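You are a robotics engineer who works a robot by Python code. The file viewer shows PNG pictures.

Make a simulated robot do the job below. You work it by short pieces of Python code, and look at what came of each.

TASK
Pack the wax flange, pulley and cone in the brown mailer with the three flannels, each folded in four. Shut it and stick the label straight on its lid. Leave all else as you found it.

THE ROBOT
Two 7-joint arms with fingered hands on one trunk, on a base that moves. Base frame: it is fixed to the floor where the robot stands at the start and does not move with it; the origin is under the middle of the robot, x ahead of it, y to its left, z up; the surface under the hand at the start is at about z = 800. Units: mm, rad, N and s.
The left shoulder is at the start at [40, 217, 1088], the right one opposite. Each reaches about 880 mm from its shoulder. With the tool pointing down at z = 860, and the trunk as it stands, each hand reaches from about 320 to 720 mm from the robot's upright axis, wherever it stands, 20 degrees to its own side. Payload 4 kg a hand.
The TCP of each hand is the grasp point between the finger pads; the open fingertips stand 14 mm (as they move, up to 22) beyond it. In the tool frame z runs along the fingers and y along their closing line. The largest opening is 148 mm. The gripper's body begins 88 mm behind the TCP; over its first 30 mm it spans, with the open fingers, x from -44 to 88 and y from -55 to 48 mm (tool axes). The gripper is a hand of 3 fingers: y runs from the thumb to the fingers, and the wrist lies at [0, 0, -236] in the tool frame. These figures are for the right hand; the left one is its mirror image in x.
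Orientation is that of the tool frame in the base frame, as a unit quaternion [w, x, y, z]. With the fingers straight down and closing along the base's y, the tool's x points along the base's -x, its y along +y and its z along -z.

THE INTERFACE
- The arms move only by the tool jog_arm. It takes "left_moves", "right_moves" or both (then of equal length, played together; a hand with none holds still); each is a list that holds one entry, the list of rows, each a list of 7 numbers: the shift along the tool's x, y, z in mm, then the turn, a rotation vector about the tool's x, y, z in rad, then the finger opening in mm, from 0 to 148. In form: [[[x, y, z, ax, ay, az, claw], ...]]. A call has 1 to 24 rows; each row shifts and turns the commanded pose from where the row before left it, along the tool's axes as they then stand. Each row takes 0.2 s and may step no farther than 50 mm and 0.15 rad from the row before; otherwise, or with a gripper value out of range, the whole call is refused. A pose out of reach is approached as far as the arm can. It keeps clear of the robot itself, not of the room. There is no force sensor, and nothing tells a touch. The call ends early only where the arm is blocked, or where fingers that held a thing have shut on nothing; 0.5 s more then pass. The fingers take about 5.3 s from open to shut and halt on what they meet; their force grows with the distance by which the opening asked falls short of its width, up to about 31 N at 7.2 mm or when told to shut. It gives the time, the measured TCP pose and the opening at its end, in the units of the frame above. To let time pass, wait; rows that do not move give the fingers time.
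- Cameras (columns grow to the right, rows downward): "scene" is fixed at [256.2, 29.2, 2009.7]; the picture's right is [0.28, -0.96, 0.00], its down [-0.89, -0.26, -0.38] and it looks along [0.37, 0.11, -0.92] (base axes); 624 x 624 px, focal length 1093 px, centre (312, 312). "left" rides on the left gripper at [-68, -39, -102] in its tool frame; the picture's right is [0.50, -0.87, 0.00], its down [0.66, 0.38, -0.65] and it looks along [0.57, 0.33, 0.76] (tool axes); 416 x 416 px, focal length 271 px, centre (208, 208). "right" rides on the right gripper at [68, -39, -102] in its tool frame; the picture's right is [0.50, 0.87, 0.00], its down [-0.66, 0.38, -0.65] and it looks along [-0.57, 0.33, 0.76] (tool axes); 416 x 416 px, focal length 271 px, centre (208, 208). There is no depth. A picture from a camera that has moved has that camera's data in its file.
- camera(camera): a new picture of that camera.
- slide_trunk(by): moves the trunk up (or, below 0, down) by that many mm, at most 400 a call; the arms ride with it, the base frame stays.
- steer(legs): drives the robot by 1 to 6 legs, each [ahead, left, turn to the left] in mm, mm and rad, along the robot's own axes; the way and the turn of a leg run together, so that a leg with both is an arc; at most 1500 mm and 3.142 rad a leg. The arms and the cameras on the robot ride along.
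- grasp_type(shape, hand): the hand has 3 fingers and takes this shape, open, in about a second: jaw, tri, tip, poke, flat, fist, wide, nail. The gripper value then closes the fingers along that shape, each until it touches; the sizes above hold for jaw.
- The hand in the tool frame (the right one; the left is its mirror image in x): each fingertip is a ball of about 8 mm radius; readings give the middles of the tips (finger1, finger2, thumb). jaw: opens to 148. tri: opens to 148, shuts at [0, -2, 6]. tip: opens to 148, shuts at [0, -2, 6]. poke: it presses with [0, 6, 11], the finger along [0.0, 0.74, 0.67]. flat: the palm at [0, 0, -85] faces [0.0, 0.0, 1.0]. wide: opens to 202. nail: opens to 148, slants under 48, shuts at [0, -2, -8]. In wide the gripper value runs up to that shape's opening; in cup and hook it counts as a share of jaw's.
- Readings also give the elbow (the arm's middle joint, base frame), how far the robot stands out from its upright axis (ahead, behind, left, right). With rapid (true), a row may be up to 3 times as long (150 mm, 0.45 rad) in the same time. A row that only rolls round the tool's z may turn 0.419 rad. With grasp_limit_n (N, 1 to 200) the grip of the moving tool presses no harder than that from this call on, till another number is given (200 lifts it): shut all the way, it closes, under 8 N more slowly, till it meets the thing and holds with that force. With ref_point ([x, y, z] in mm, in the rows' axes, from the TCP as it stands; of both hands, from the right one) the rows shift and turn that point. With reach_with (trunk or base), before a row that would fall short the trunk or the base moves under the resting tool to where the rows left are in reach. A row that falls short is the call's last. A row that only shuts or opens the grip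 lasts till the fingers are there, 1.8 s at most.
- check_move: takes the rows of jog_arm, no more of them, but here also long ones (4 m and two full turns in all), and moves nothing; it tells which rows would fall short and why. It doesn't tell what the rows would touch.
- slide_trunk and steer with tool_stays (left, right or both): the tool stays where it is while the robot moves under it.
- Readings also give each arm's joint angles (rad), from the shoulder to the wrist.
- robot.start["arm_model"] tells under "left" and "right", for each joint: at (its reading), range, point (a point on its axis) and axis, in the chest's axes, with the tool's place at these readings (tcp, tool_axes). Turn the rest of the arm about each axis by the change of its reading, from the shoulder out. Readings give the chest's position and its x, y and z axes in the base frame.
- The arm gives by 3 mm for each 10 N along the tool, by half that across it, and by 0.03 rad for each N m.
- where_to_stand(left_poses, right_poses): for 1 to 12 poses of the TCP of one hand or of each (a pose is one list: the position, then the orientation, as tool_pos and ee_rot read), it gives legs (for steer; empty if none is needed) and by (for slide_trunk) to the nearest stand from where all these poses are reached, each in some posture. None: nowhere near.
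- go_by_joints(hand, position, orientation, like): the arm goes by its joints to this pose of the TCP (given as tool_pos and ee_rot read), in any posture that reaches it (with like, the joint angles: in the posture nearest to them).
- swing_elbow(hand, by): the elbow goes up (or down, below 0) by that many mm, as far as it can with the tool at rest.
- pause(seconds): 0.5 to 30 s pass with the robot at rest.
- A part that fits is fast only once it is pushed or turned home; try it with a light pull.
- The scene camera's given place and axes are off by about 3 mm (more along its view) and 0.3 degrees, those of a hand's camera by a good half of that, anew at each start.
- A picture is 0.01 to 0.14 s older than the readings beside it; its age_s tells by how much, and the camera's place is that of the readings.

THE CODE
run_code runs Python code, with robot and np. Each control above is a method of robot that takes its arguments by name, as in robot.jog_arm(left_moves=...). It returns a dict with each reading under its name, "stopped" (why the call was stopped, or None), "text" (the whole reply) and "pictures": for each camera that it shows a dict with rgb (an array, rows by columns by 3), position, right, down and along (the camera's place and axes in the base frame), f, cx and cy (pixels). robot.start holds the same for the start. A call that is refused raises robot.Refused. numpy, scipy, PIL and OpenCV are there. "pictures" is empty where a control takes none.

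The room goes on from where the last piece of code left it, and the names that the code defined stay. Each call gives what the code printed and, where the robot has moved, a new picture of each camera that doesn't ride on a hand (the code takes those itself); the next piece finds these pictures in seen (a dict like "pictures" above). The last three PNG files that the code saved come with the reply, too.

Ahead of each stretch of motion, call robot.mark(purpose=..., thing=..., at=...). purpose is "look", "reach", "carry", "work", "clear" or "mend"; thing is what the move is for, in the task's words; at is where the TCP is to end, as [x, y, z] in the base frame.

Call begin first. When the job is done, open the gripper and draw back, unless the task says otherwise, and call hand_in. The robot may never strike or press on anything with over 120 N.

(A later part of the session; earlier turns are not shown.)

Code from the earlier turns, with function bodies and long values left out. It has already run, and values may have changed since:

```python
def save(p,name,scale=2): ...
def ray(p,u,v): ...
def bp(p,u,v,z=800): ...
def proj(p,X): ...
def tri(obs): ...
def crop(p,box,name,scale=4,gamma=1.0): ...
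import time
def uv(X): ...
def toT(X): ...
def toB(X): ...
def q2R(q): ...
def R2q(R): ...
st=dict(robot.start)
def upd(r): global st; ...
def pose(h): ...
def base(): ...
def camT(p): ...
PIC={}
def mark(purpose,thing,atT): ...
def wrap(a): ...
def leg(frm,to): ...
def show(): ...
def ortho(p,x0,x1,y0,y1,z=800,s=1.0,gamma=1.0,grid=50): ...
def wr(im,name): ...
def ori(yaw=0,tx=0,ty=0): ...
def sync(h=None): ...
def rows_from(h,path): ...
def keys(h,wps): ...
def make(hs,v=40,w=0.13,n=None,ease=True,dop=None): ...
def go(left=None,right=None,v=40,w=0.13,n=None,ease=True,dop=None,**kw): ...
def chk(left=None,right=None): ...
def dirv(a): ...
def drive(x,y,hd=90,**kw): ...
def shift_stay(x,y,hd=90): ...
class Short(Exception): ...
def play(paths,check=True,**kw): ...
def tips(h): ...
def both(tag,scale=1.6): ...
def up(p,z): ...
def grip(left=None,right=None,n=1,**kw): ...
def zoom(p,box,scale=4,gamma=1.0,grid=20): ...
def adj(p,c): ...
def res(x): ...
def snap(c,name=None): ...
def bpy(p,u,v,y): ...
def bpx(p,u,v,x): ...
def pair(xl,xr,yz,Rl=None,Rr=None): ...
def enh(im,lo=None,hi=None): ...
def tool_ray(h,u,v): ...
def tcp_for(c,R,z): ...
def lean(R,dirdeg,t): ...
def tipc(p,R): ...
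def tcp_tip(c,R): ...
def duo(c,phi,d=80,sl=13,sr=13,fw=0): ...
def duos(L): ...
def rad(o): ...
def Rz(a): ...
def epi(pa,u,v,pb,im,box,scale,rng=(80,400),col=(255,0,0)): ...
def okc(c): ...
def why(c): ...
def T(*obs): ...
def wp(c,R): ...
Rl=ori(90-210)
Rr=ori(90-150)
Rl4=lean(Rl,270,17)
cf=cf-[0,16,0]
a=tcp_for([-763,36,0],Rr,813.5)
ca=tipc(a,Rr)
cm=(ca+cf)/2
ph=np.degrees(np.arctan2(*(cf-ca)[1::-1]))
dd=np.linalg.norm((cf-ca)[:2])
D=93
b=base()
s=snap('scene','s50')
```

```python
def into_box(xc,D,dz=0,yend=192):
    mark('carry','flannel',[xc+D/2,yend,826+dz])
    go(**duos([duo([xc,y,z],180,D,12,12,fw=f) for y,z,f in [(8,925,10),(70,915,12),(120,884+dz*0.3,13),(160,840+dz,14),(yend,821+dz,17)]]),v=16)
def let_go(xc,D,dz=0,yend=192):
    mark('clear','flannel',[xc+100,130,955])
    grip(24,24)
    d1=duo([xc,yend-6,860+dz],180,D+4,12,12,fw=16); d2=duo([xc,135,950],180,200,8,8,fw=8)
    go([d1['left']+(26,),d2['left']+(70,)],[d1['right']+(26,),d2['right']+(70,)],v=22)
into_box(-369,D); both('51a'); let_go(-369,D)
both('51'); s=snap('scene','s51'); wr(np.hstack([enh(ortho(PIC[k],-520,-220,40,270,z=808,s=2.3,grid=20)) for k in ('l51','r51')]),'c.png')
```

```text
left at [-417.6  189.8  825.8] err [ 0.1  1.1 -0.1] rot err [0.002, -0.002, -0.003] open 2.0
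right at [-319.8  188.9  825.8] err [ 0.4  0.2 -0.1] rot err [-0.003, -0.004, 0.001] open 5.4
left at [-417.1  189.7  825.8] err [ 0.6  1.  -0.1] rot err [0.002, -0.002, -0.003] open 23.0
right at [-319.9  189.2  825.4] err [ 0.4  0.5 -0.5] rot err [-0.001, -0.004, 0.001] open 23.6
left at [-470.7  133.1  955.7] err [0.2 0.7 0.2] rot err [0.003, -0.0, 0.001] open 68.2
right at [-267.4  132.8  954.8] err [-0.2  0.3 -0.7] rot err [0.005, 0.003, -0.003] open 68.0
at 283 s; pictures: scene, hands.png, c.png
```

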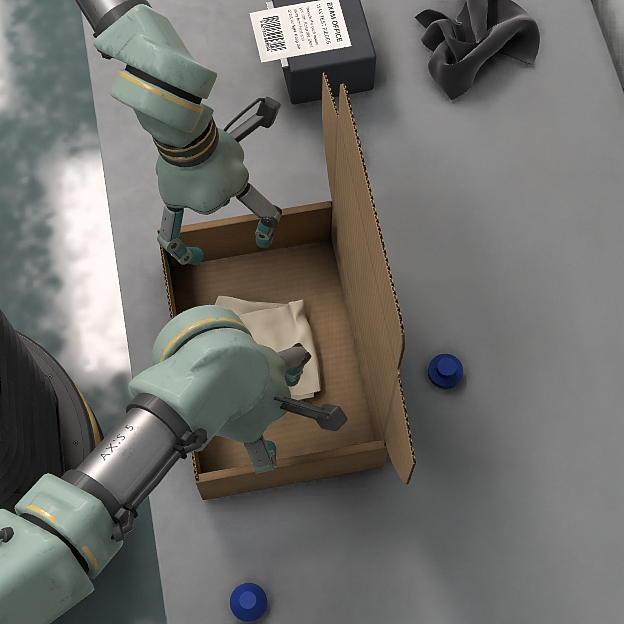

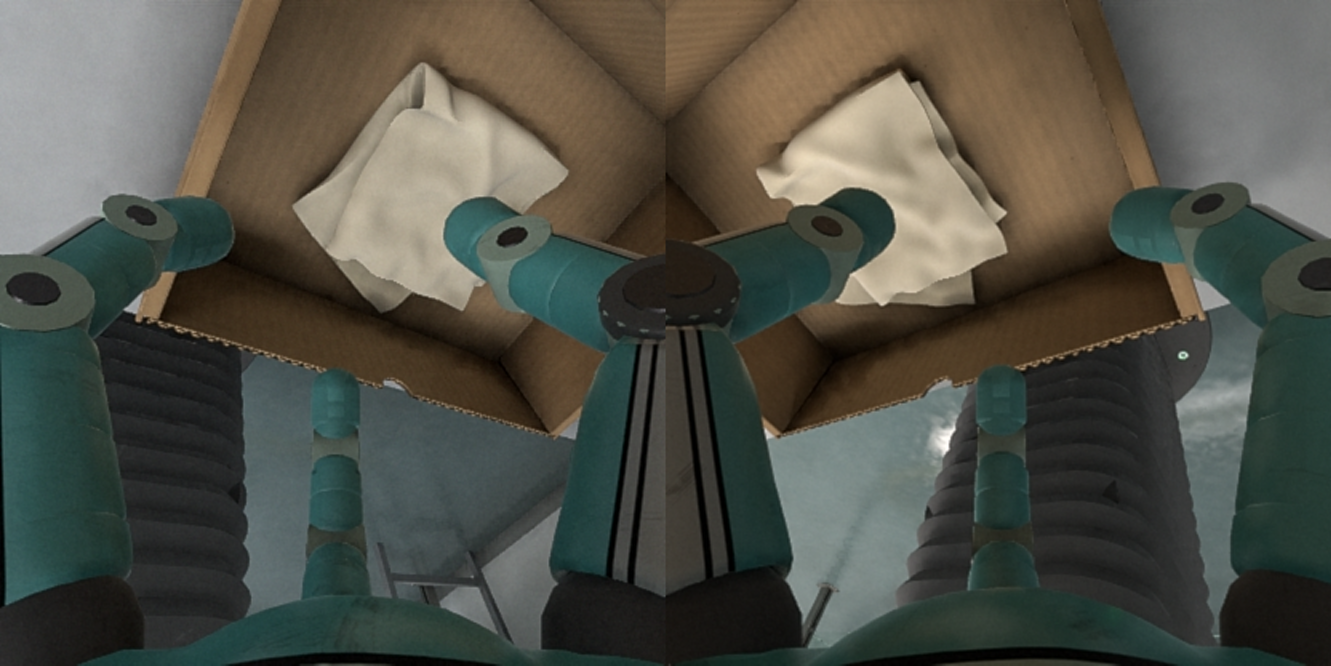

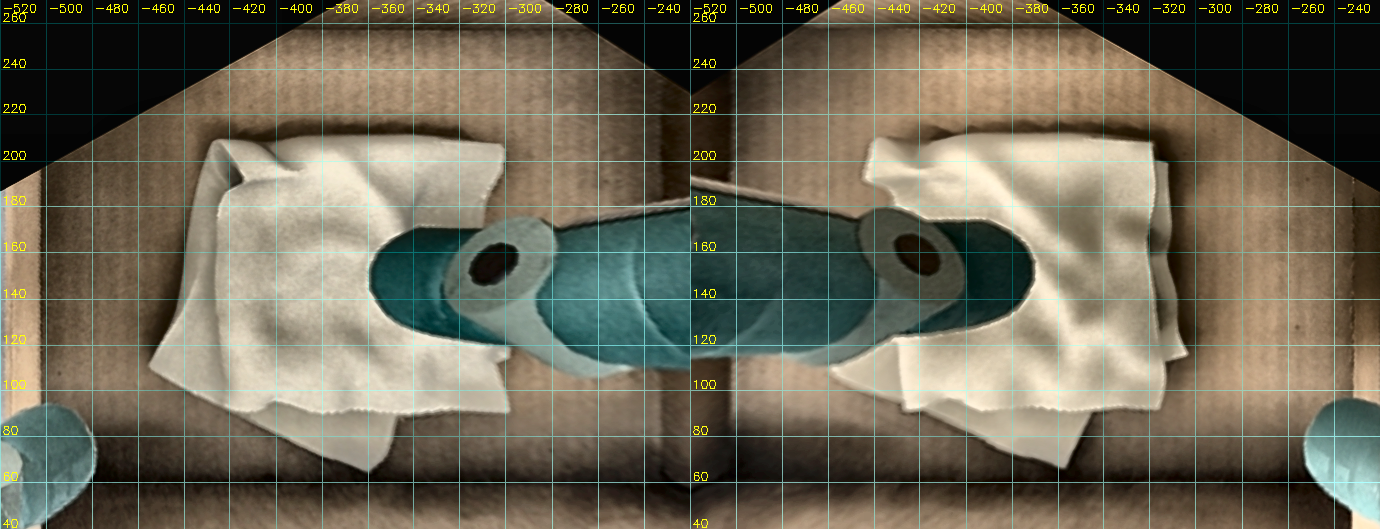

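```python
wr(np.hstack([enh(zoom(PIC['r50'],(80,50,290,200),3.5,0.9,grid=10)),enh(zoom(PIC['s50'],(70,280,175,430),3.5,0.9,grid=10))]),'a.png')
wr(np.hstack([enh(zoom(PIC['l51a'],(100,110,330,340),3,0.9,grid=20)),enh(zoom(PIC['r51a'],(110,110,340,340),3,0.9,grid=20))]),'b.png')
wr(np.hstack([enh(zoom(PIC['l51'],(175,30,365,205),3.7,grid=10)),enh(zoom(PIC['r51'],(45,30,235,205),3.7,grid=10))]),'c.png')
for n_,(u,v) in dict(a=(208,69),b=(232,97),c=(256,119),d=(268,128)).items():
    o,d=ray(PIC['r50'],u,v); print(n_,[np.round(o+d*(z-o[2])/d[2]) for z in (835,850,865)])
```

```text
a [array([-336.,   21.,  835.]), array([-331.,   22.,  850.]), array([-326.,   23.,  865.])]
b [array([-328.,   -7.,  835.]), array([-323.,   -4.,  850.]), array([-319.,   -1.,  865.])]
c [array([-317.,  -32.,  835.]), array([-313.,  -28.,  850.]), array([-309.,  -23.,  865.])]
d [array([-311.,  -44.,  835.]), array([-307.,  -39.,  850.]), array([-304.,  -33.,  865.])]
at 283 s; pictures: a.png, b.png, c.png
```

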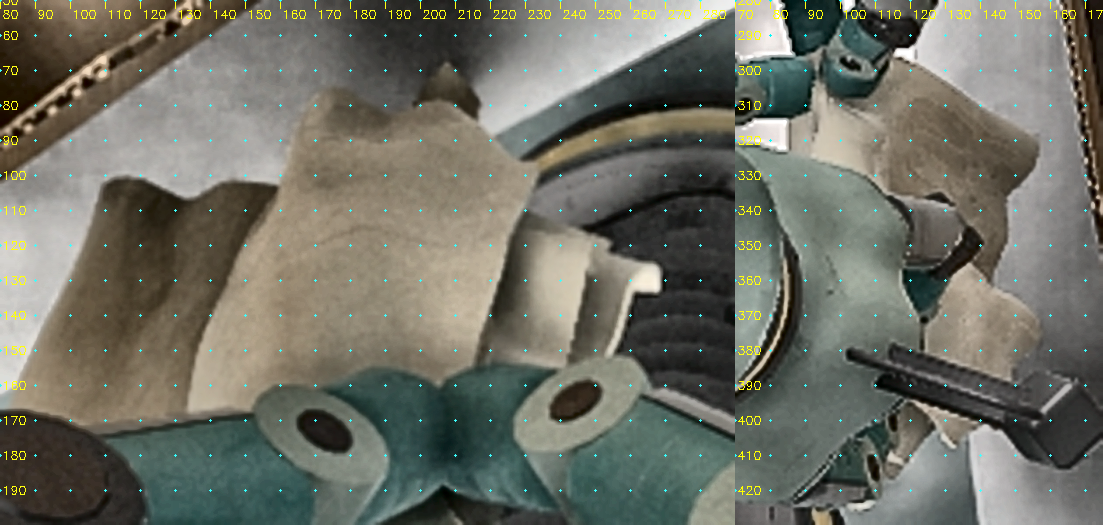

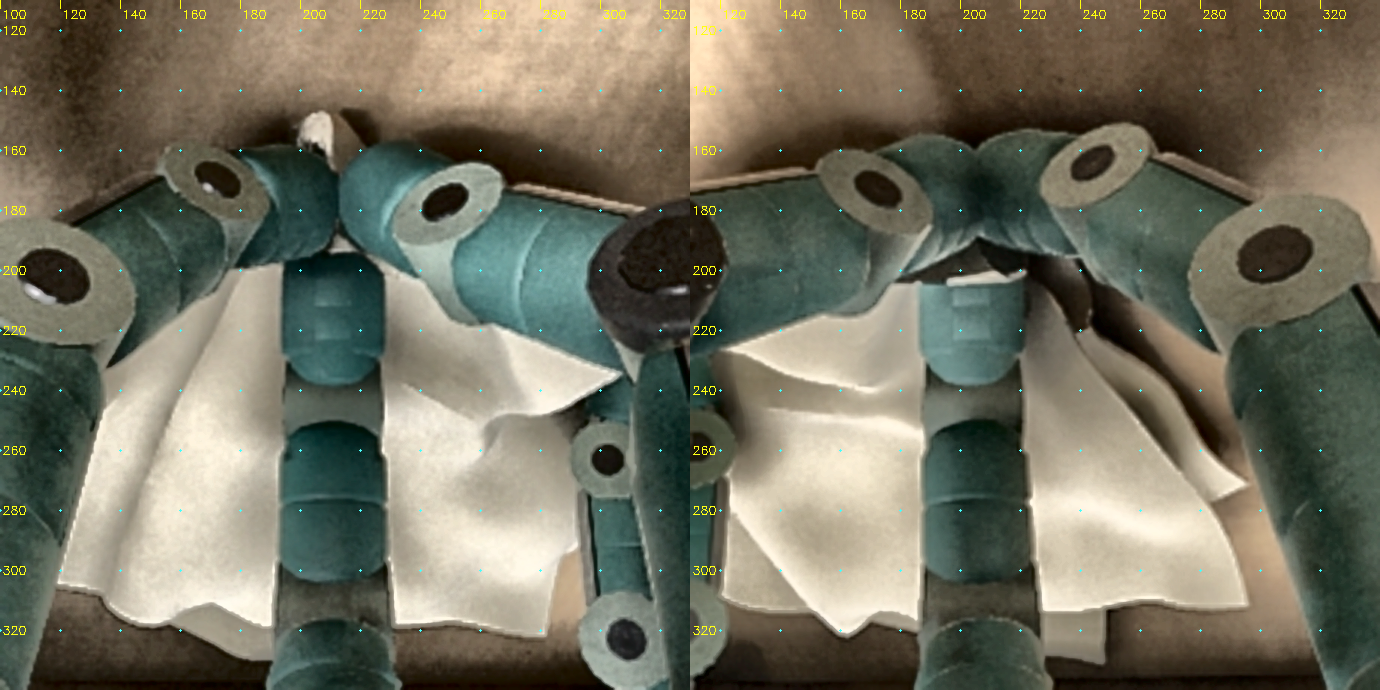

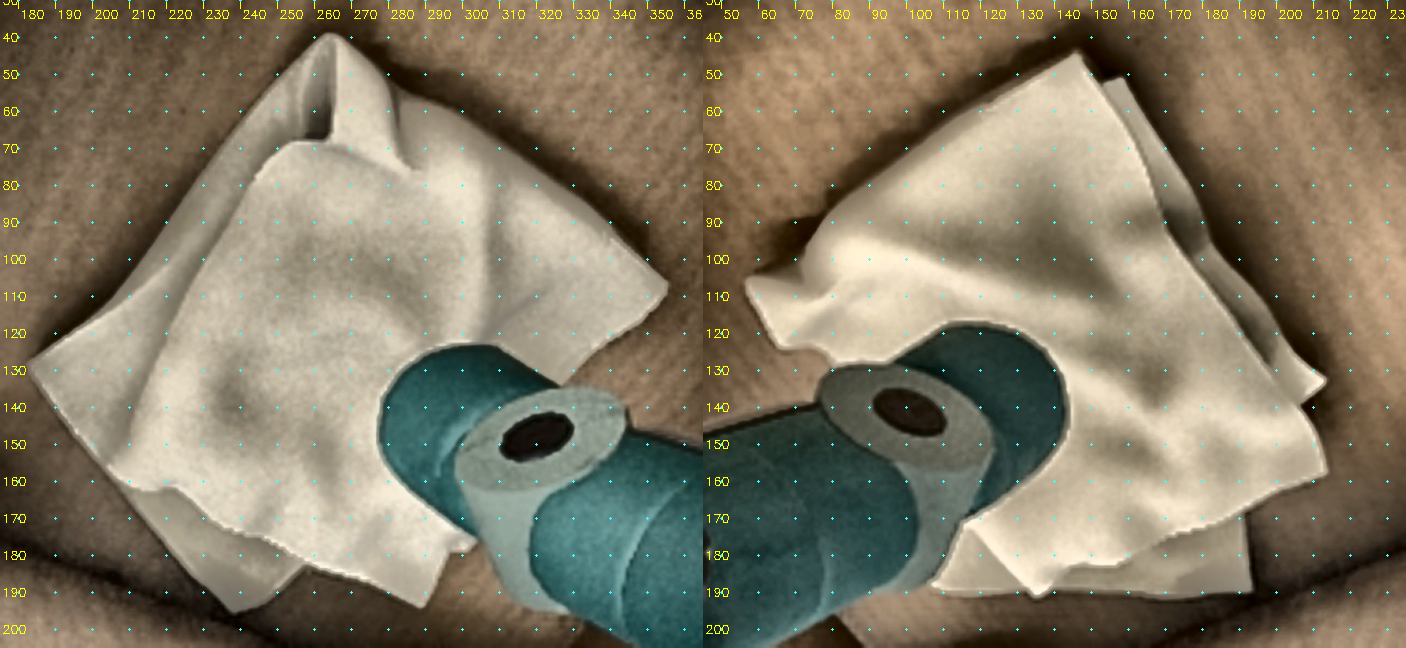

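```python
sync(); Rr=ori(8)
a=tcp_for([-320,114,0],Rr,817)
mark('mend','cream flannel',a)
go([([-500,100,960],ori(-10,8,4),70),([-520,80,965],),(None,)],[([-312,120,890],Rr,52),(up(a,845),None,44),(a,)],v=18)
r=snap('right','r52a')
grip(None,0,n=2); print(st['right_fingertips']); r=snap('right','r52b')
mark('mend','cream flannel',up(a,930))
go(None,[(up(a+[0,15,0],930),)],v=16)
both('52'); wr(np.hstack([zoom(PIC[k],(100,60,320,260),3,0.8) for k in ('r52a','r52b')]),'a.png')
```

```text
left at [-520.4   80.3  964.9] err [-0.4  0.3 -0.1] rot err [0.0, -0.004, -0.0] open 68.2
right at [-320.   112.3  820.5] err [-0.3  0.3  3.5] rot err [-0.0, -0.002, 0.002] open 44.6
right at [-319.5  111.7  819.4] err [ 0.3 -0.3  2.4] rot err [-0.005, -0.003, 0.002] open 13.6
[[6.8, -2.0, 5.9], [-5.9, -2.1, 4.9], [0.2, -18.4, 3.4]]
right at [-319.6  126.7  930. ] err [ 0.1 -0.3  0. ] rot err [-0.009, -0.003, 0.003] open 10.8
at 292 s; pictures: scene, hands.png, a.png
```

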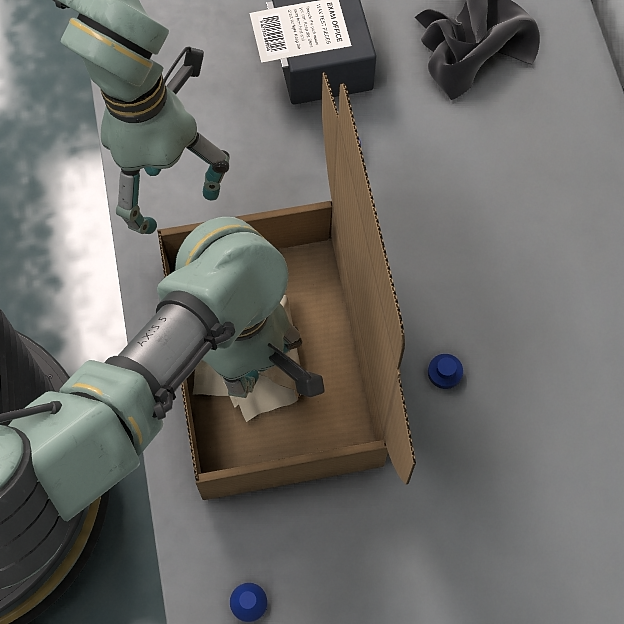

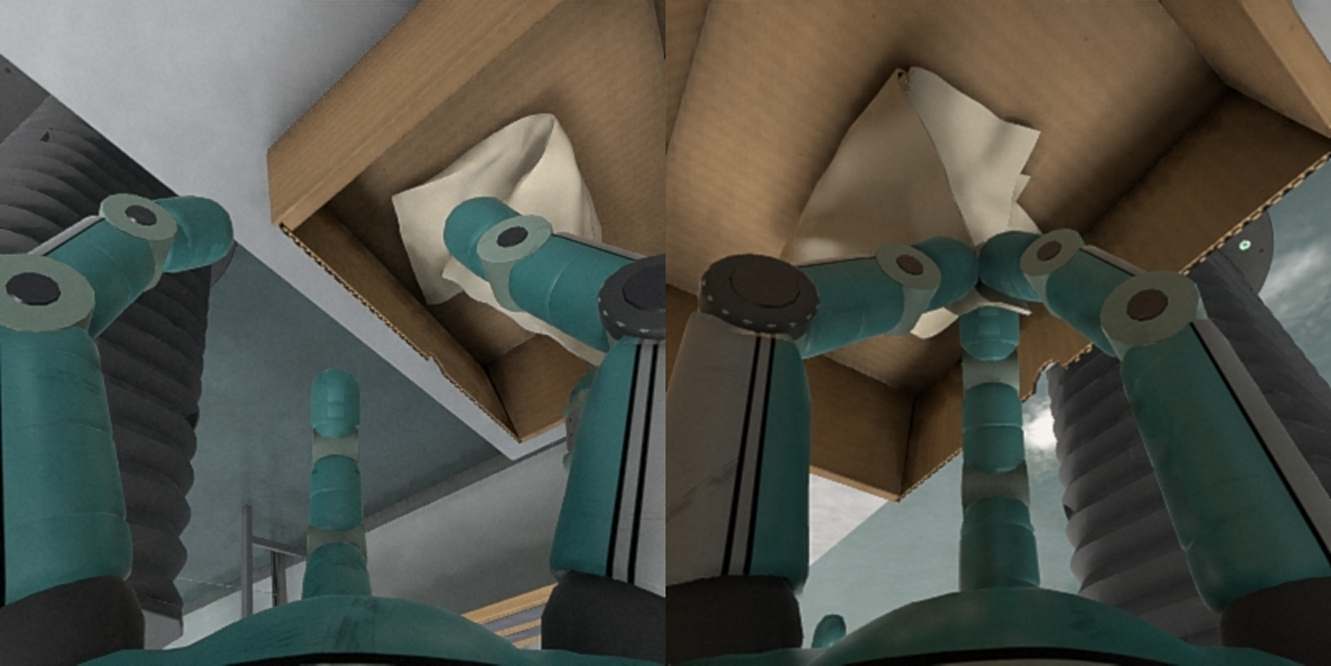

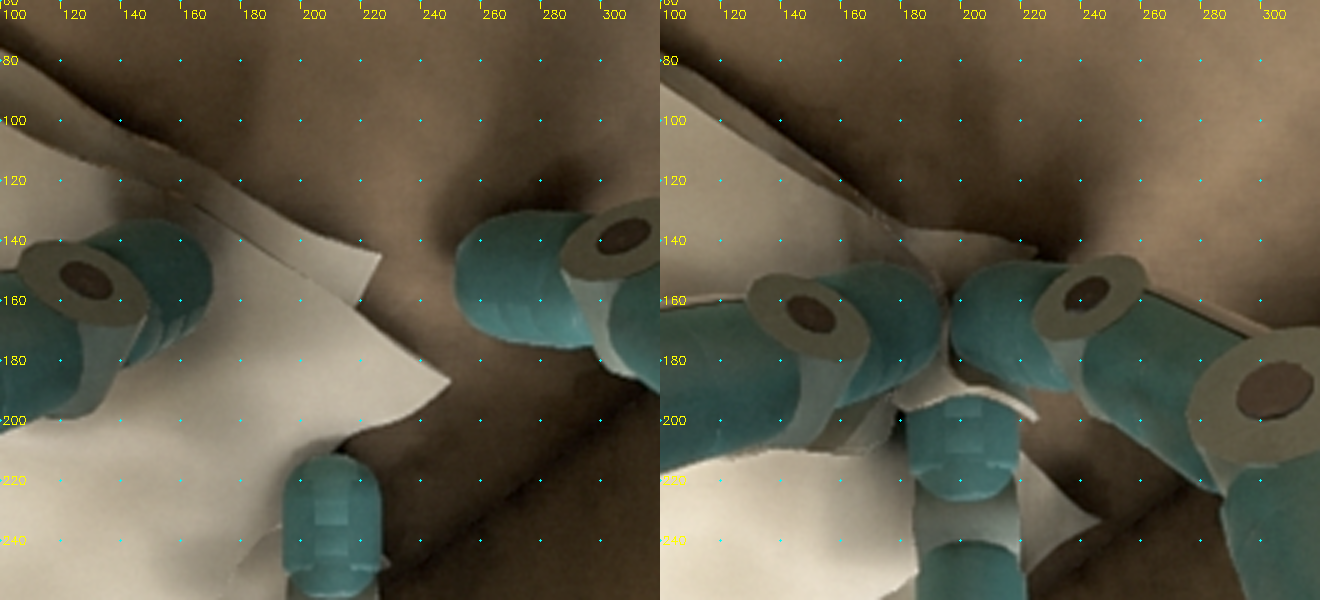

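```python
mark('mend','cream flannel',[-345,70,1215])
Lw=[([-540,65,985],ori(0,35,4),70),([-555,50,1020],Rz(10)@ori(0,72,0),70)]
Rw=[([-325,115,1080],ori(5,-5,6)),([-345,70,1215],ori(0,-14,14))]
go(Lw,Rw,v=24); print(st['right_fingertips']); both('53a')
mark('mend','cream flannel',[-940,70,1215])
drive(-1080,-420,90); show(); time.sleep(2.5)
both('53')
wr(np.hstack([enh(zoom(PIC['l53'],(100,0,380,300),2.5,0.9,grid=20)),enh(zoom(PIC['r53'],(80,0,360,300),2.5,0.9,grid=20))]),'b.png')
```

```text
left at [-554.5   49.5 1020.3] err [ 0.5 -0.5  0.3] rot err [-0.004, -0.001, -0.003] open 68.4
right at [-344.8   71.1 1215.2] err [0.2 1.1 0.2] rot err [-0.006, -0.003, 0.003] open 9.0
[[6.9, -3.6, 7.1], [-4.9, -1.8, 6.8], [-0.3, -16.2, 3.1]]
t 300.3 base [-1081.  -430.] 91.2 chest z 1086.5
left [-1164.9    31.6  1020.2] y [ 0.21 -0.98  0.  ] z [ 0.93  0.2  -0.31] open 68.4 jaw q [1.47, 1.042, -1.408, 2.089, -1.059, 0.606, 0.703] elb [-1603.  -190.  1071.]
right [-956.6   61.4 1215.9] y [ 0.01 -0.97 -0.23] z [-0.25  0.22 -0.94] open 9.0 jaw q [2.562, 0.518, -2.021, 1.445, -1.307, 1.751, 0.258] elb [-712. -190. 1357.]
at 303 s; pictures: scene, hands.png, b.png
```

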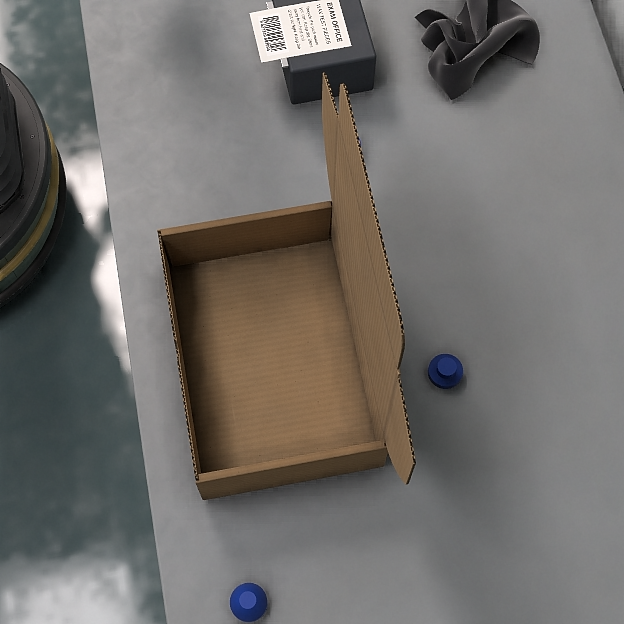

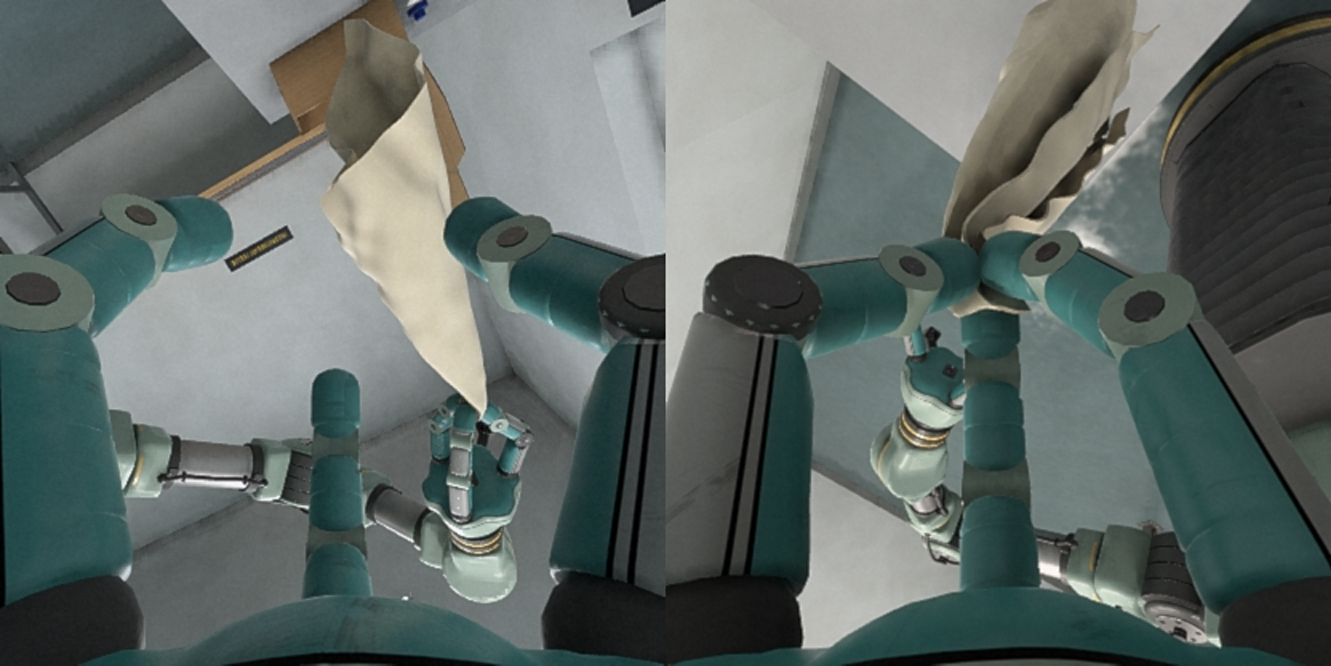

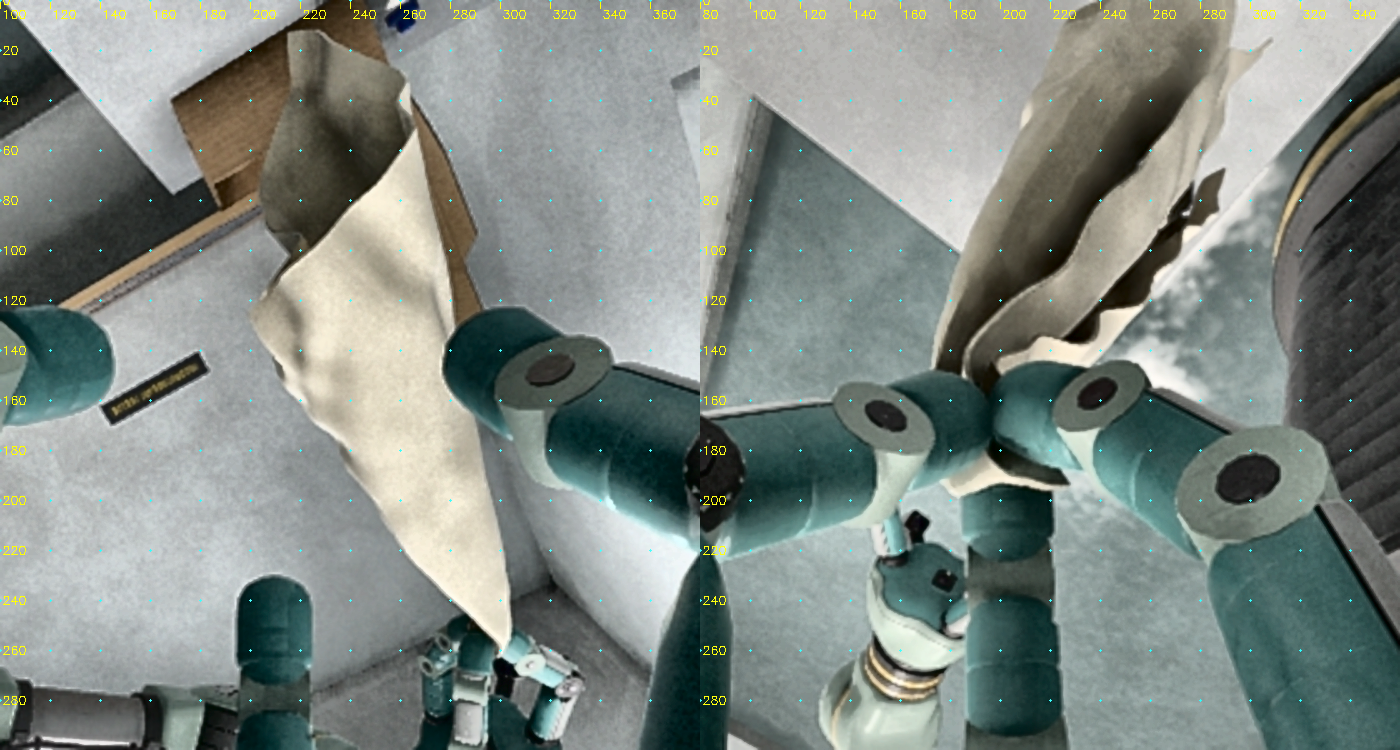

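```python
l53,r53=PIC['l53'],PIC['r53']; pr=pose('right')[0]
bl=(170,0,330,160); B_=enh(zoom(l53,bl,5,0.9,10))
for (u,v),col in [((289,68),(255,0,0)),((308,16),(0,0,255)),((278,92),(0,160,0))]:
    epi(r53,u,v,l53,B_,np.array(bl),5,rng=(200,460),col=col)
    o,d=ray(r53,u,v); print([(t,np.round(o+d*t-pr).tolist()) for t in (280,320,360)])
wr(B_,'b.png')
```

```text
[(280, [8.0, -14.0, -177.0]), (320, [-4.0, -19.0, -215.0]), (360, [-16.0, -24.0, -253.0])]
[(280, [42.0, 0.0, -187.0]), (320, [36.0, -3.0, -226.0]), (360, [29.0, -6.0, -266.0])]
[(280, [-11.0, -20.0, -170.0]), (320, [-26.0, -25.0, -207.0]), (360, [-40.0, -31.0, -244.0])]
at 303 s; pictures: b.png
```

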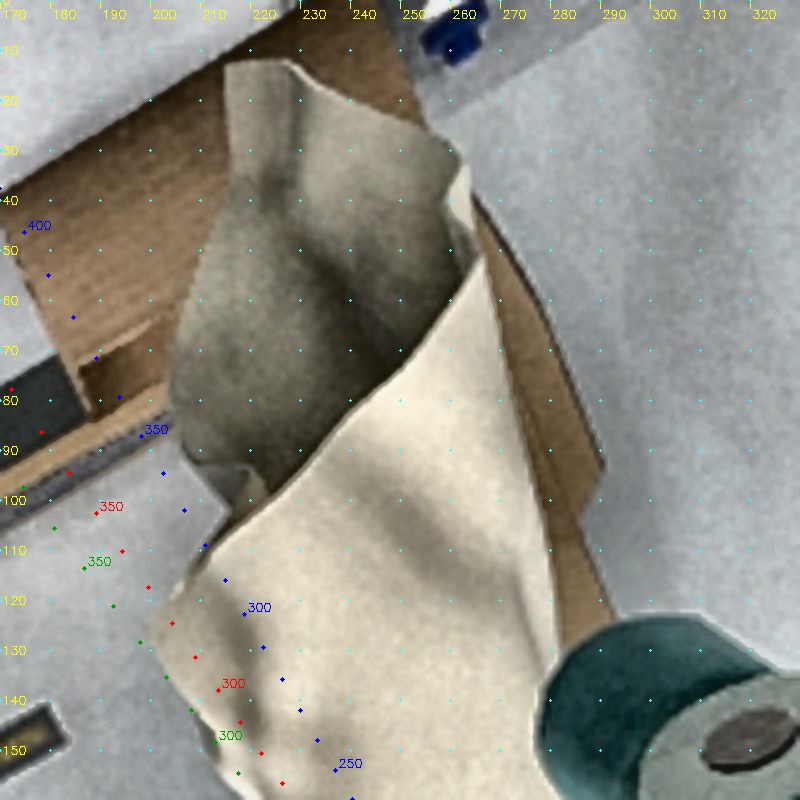

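```python
sync(); pr2=np.array([-975,90,1170.]); K2=pr2+Rz(-135)@np.array([-5,-20,-220.]); print(K2)
Rl=Rz(15)@ori(0,72,0); pre=tcp_tip(K2-Rl[:,2]*115,Rl)
mark('mend','cream flannel',pre)
go([(None,),(pre,Rl,60)],[([-965,75,1195],ori(-68,-10,10)),(pr2,ori(-135,-6,8))],v=15,w=0.14); time.sleep(3); show()
both('54')
wr(np.hstack([enh(zoom(PIC['l54'],(100,0,380,300),2.5,0.9,grid=20)),enh(zoom(PIC['r54'],(80,0,360,300),2.5,0.9,grid=20))]),'b.png')
```

```text
[-985.61  107.68  950.  ]
left at [-1095.8    76.4   986.8] err [ 0.4  0.4 -0.6] rot err [-0.0, -0.001, -0.005] open 59.6
right at [-974.1   89.7 1169.6] err [ 0.9 -0.3 -0.4] rot err [0.0, -0.002, -0.003] open 9.0
t 308.1 base [-1081.  -430.] 91.1 chest z 1087.3
left [-1095.8    76.4   986.8] y [ 0.25 -0.97  0.  ] z [ 0.92  0.24 -0.31] open 59.6 jaw q [1.499, 0.826, -1.559, 1.984, -1.225, 0.394, 0.934] elb [-1552.  -128.  1069.]
right [-974.1   89.7 1169.6] y [-0.7   0.7   0.17] z [-0.1   0.14 -0.98] open 9.0 jaw q [2.532, 0.326, -2.217, 1.337, -1.22, 1.735, 2.571] elb [-776. -165. 1368.]
at 308 s; pictures: scene, hands.png, b.png
```

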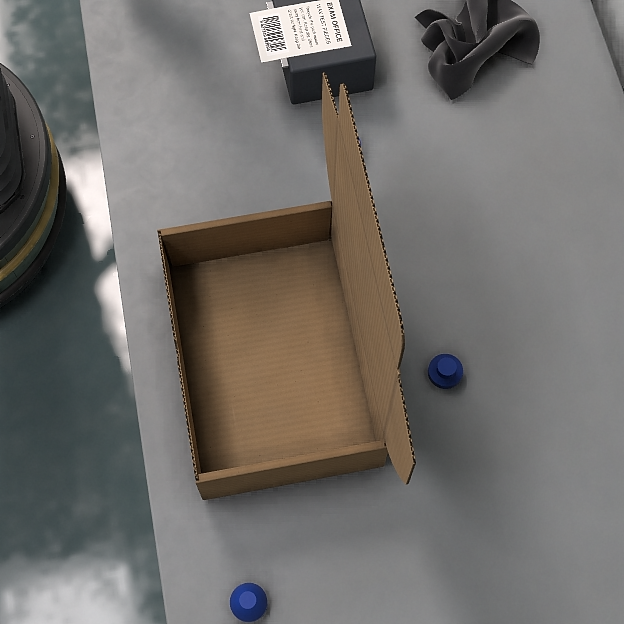

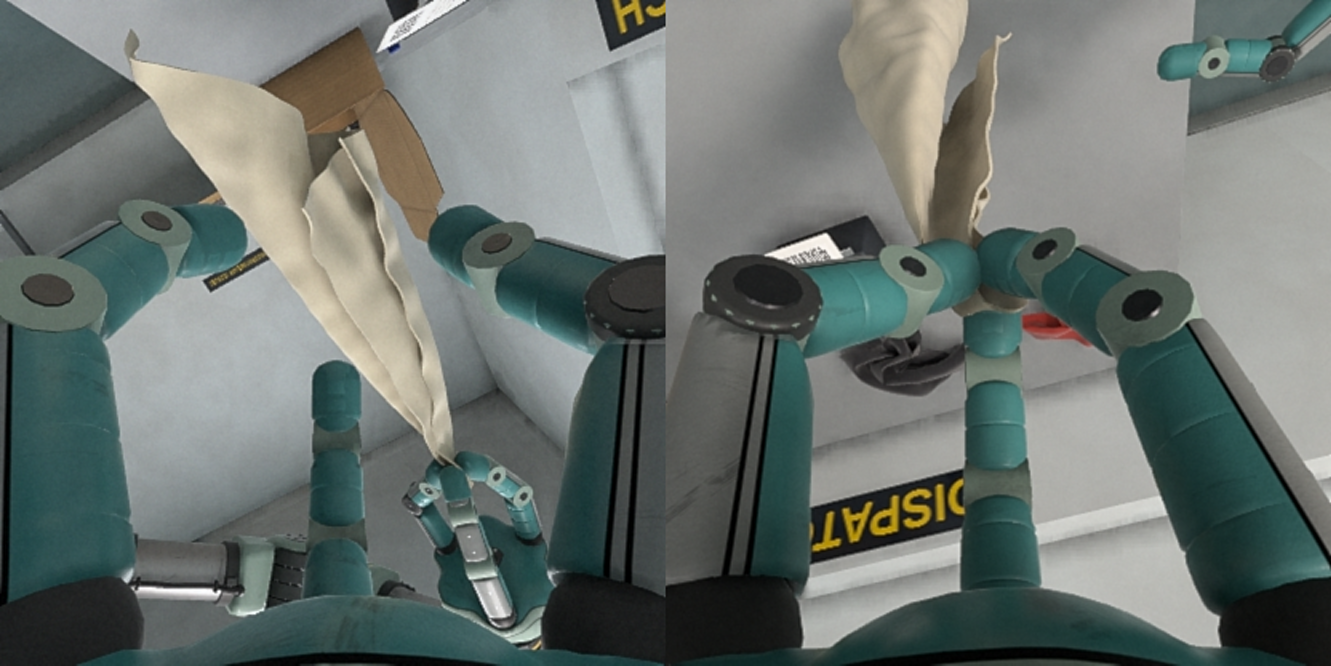

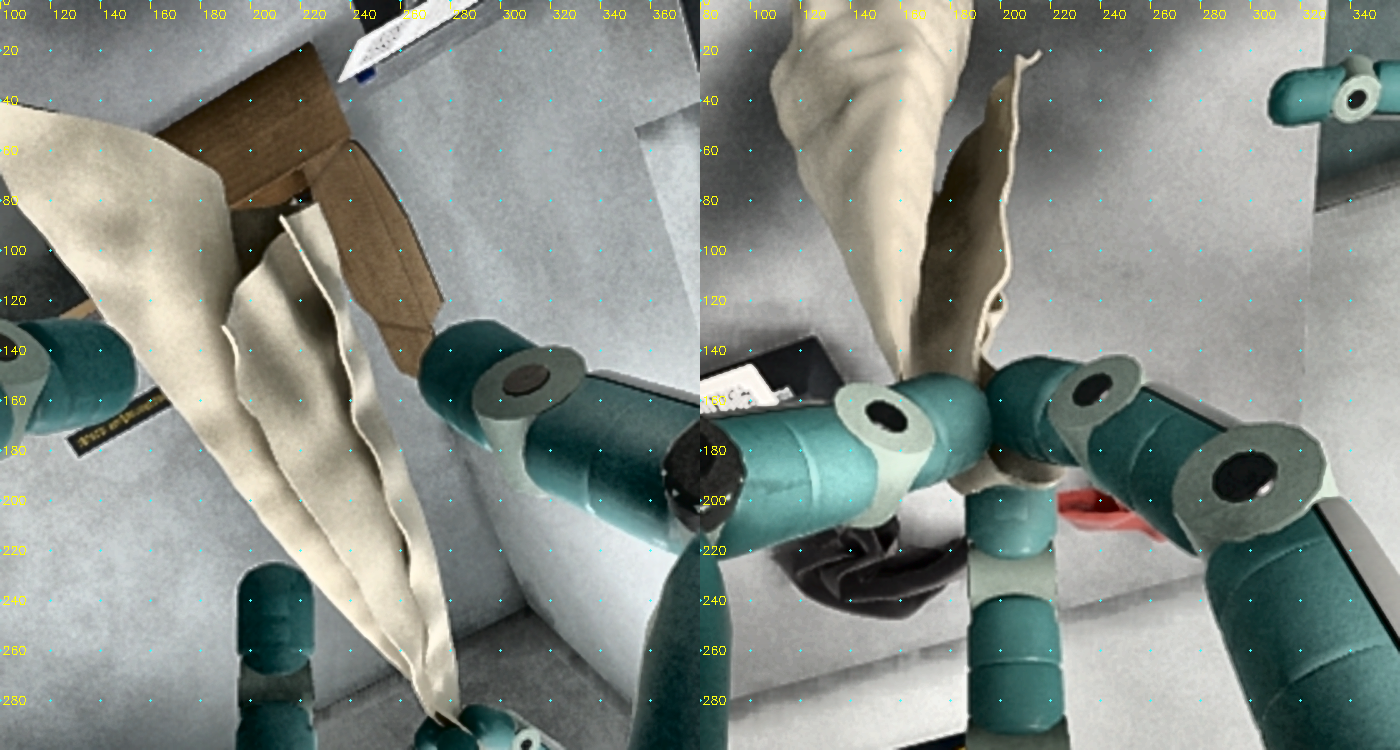

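```python
show()
both('55')
```

```text
t 308.1 base [-1081.  -430.] 91.1 chest z 1087.3
left [-1095.8    76.4   986.8] y [ 0.25 -0.97  0.  ] z [ 0.92  0.24 -0.31] open 59.6 jaw q [1.499, 0.826, -1.559, 1.984, -1.225, 0.394, 0.934] elb [-1552.  -128.  1069.]
right [-974.1   89.7 1169.6] y [-0.7   0.7   0.17] z [-0.1   0.14 -0.98] open 9.0 jaw q [2.532, 0.326, -2.217, 1.337, -1.22, 1.735, 2.571] elb [-776. -165. 1368.]
at 308 s; pictures: hands.png
```

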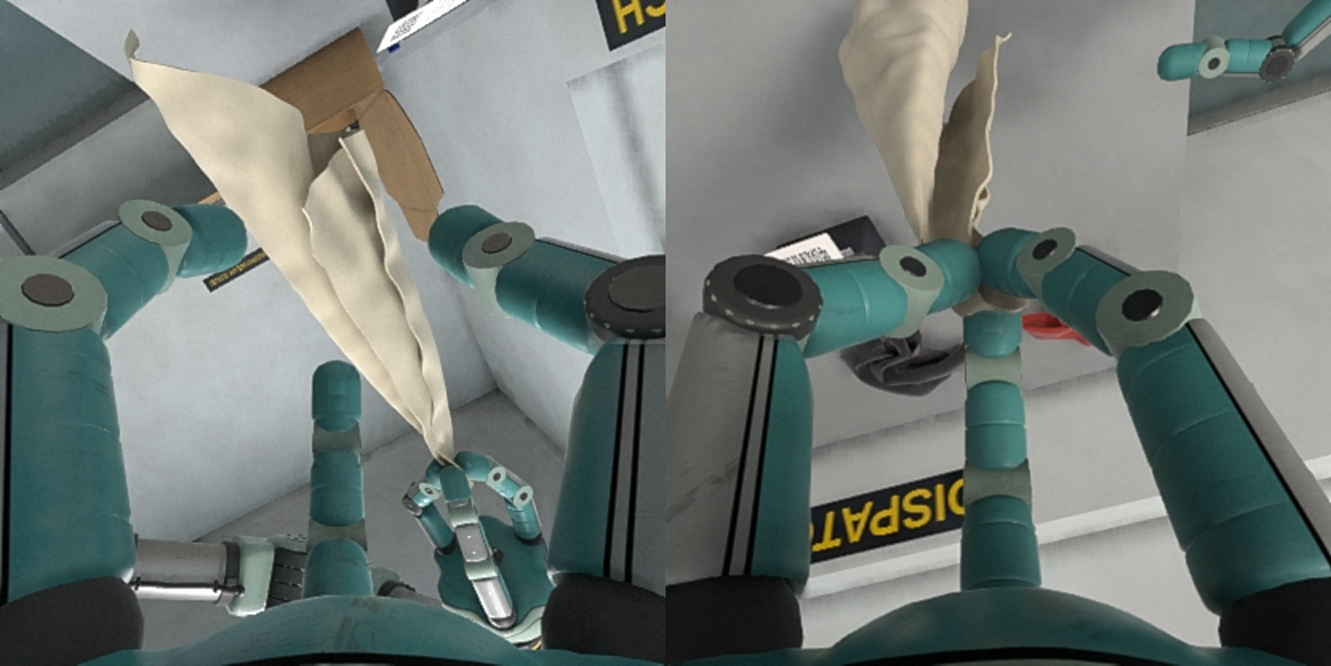

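```python
pl,pr=PIC['l55'],PIC['r55']
box=np.array([130,0,260,260]); 
im=zoom(pr,box,4,0.8)
epi(pl,190,131,pr,im,box,4,col=(255,0,0)); epi(pl,212,86,pr,im,box,4,col=(0,255,0)); epi(pl,225,83,pr,im,box,4,col=(0,0,255))
wr(im,'a.png')
wr(zoom(pl,[160,60,300,300],4,0.8),'b.png')
print(pl['position'],pr['position'])
```

```text
[-1219.55    82.73   953.47] [-983.98    2.51 1261.17]
at 308 s; pictures: a.png, b.png
```

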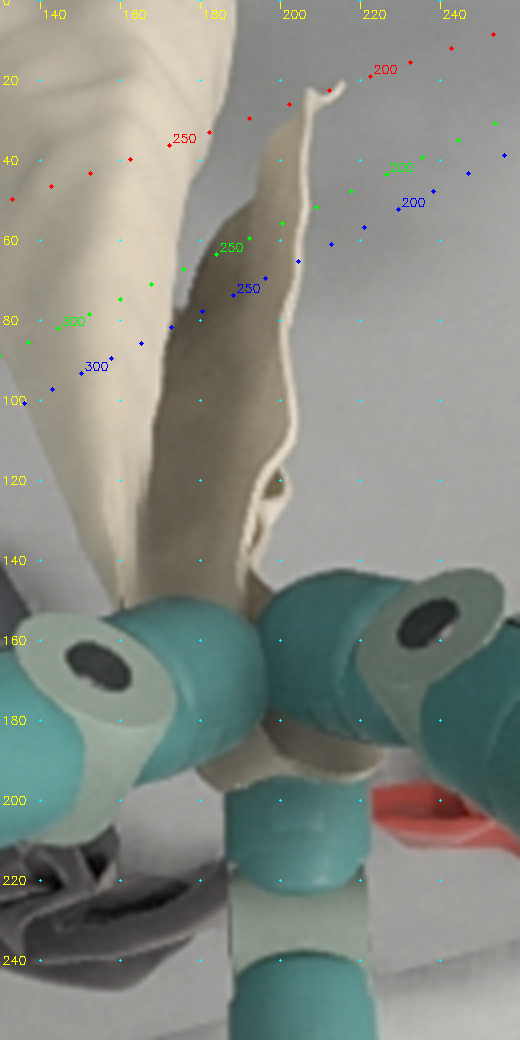

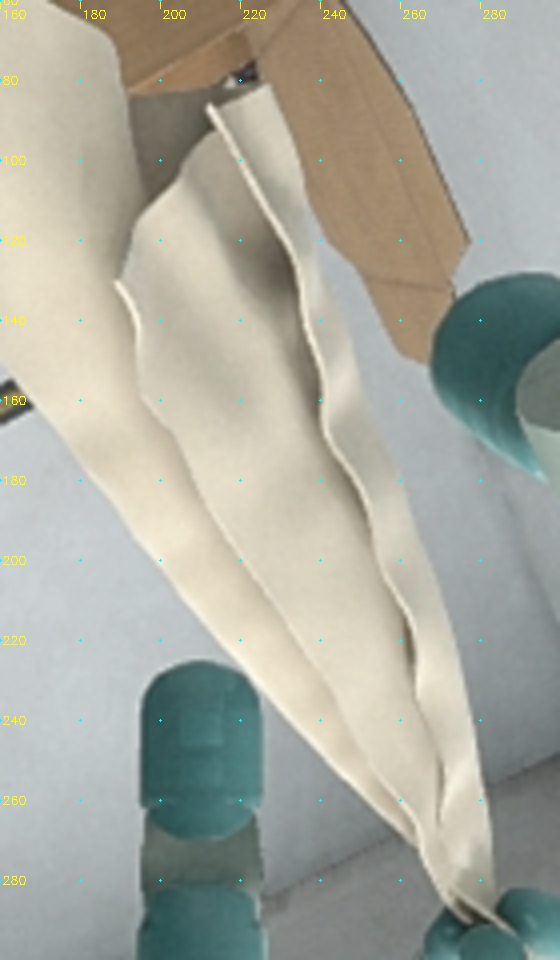

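```python
A=T((pl,190,131),(pr,216,21))
T((pl,195,143),(pr,207,23))
# edge points
for uv in [(195,158),(205,178),(213,192),(232,218),(250,245)]:
    o,d=ray(pl,*uv)
    print(uv,[ (t,np.round(proj(pr,o+d*t)).tolist()) for t in (210,230,250,270)])
o,d=ray(pl,212,86)
for t in (220,230,240,250,260,270,280): 
    X=o+d*t; print(t,np.round(X),round(np.linalg.norm(X-tipc(*pose('right')[:2]))))
print(np.linalg.norm(A-tipc(*pose('right')[:2])), tipc(*pose('right')[:2]))
print(tips('left'))
```

```text
[-1013.    80.   961.] err 0.2 from left 87
[-1004.    78.   971.] err 1.6 from left 93
(195, 158) [(210, [216.0, 19.0]), (230, [194.0, 27.0]), (250, [173.0, 34.0]), (270, [151.0, 41.0])]
(205, 178) [(210, [222.0, 23.0]), (230, [200.0, 30.0]), (250, [177.0, 39.0]), (270, [155.0, 47.0])]
(213, 192) [(210, [228.0, 26.0]), (230, [206.0, 34.0]), (250, [183.0, 43.0]), (270, [159.0, 52.0])]
(232, 218) [(210, [244.0, 36.0]), (230, [222.0, 46.0]), (250, [199.0, 57.0]), (270, [175.0, 68.0])]
(250, 245) [(210, [266.0, 44.0]), (230, [245.0, 56.0]), (250, [223.0, 69.0]), (270, [199.0, 83.0])]
220 [-1002.   110.   941.] 225
230 [-992.  111.  941.] 224
240 [-982.  112.  940.] 225
250 [-972.  114.  940.] 225
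260 [-962.  115.  939.] 226
270 [-952.  116.  938.] 227
280 [-942.  117.  938.] 229
206.5561747828983 [-973.37   89.11 1163.35]
[[-1095.4     56.87   952.74]
 [-1075.73    61.94  1016.06]
 [-1099.81   114.13   985.04]]
at 308 s; pictures: none, as the robot has not moved
```

```python
box=np.array([150,0,240,160]); 
im=zoom(pr,box,7,0.7,10)
for uv,col in [((195,115),(255,0,0)),((205,103),(0,255,0)),((213,93),(0,0,255)),((227,82),(255,0,255)),((234,125),(0,255,255)),((241,165),(255,255,0))]:
    epi(pl,*uv,pr,im,box,7,col=col)
wr(im,'a.png')
for uv,ts in [((195,115),(220,230,240)),((205,103),(230,240,250)),((213,93),(240,250,260)),((227,82),(250,270,290))]:
    o,d=ray(pl,*uv); print(uv,[np.round(o+d*t).tolist() for t in ts])
```

```text
(195, 115) [[-1000.0, 89.0, 953.0], [-990.0, 89.0, 953.0], [-980.0, 90.0, 953.0]]
(205, 103) [[-990.0, 101.0, 949.0], [-980.0, 101.0, 949.0], [-970.0, 102.0, 948.0]]
(213, 93) [[-981.0, 111.0, 945.0], [-971.0, 112.0, 945.0], [-961.0, 113.0, 944.0]]
(227, 82) [[-974.0, 126.0, 943.0], [-954.0, 130.0, 942.0], [-934.0, 133.0, 941.0]]
at 308 s; pictures: a.png
```

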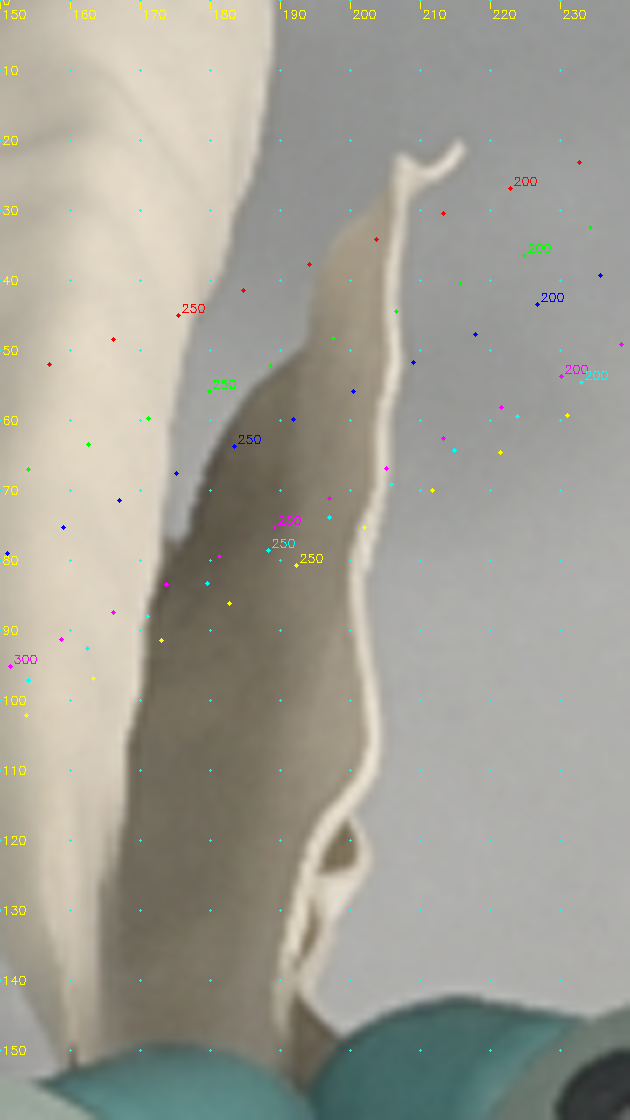

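```python
print([ (np.round(j['range'],2)).tolist() for j in robot.start['arm_model']['right']['joints']] if 'joints' in robot.start['arm_model']['right'] else robot.start['arm_model']['right'].keys())
Rl=Rz(30)@ori(0,72,0)
Bc=np.array([-990,111,941.])
c=Bc+np.array([0,0,17])-Rl[:,2]*38
print(c)
mark('reach','cream flannel',Bc)
try:
    go(left=[wp(c,Rl)+(36,)],v=25)
except Exception as ex: print(ex)
show(); both('56'); print(tips('left'))
```

```text
dict_keys(['at', 'range', 'point', 'axis', 'slides', 'tcp', 'tool_axes'])
[-1021.3     92.93   969.74]
left at [-1024.8    88.9   970.9] err [ 0.5  0.6 -0.7] rot err [-0.003, -0.0, 0.0] open 36.0
t 311.0 base [-1081.  -430.] 91.1 chest z 1086.7
left [-1024.8    88.9   970.9] y [ 0.5  -0.87  0.  ] z [ 0.82  0.47 -0.31] open 36.0 jaw q [2.072, 0.372, -2.407, 2.114, -0.457, -0.658, 1.162] elb [-1419.   -80.  1235.]
right [-973.3   89.7 1169.9] y [-0.7   0.7   0.17] z [-0.1   0.14 -0.98] open 8.0 jaw q [2.532, 0.326, -2.217, 1.335, -1.22, 1.737, 2.569] elb [-776. -165. 1367.]
[[-1019.35    76.51   948.29]
 [-1006.67    83.74   990.44]
 [-1033.02   113.95   969.28]]
at 311 s; pictures: scene, hands.png
```

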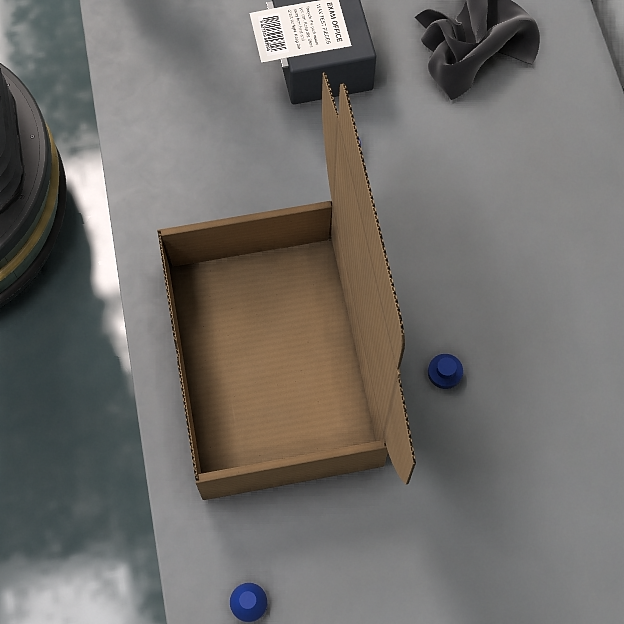

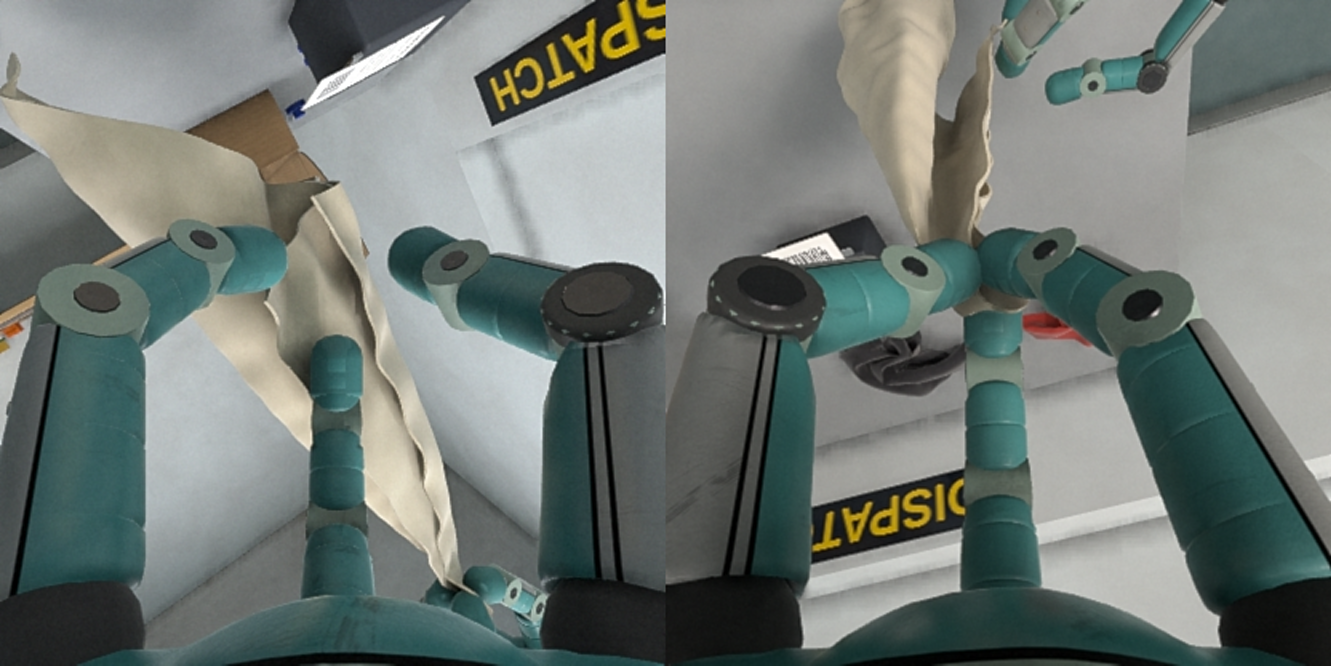

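```python
p6=PIC['l56']
wr(zoom(p6,[140,90,300,330],4,0.8),'b.png')
Bc=T((pl,212,86),(p6,196,124))
T((pl,227,82),(p6,213,114))
T((pl,82,38),(p6,1,59))
T((pl,234,125),(p6,225,172))
```

```text
[-975.  113.  941.] err 2.1 from left 63
[-970.  127.  942.] err 0.6 from left 72
[-868.   23.  824.] err 1.4 from left 225
[-976.  115.  977.] err 1.5 from left 55
at 311 s; pictures: b.png
```

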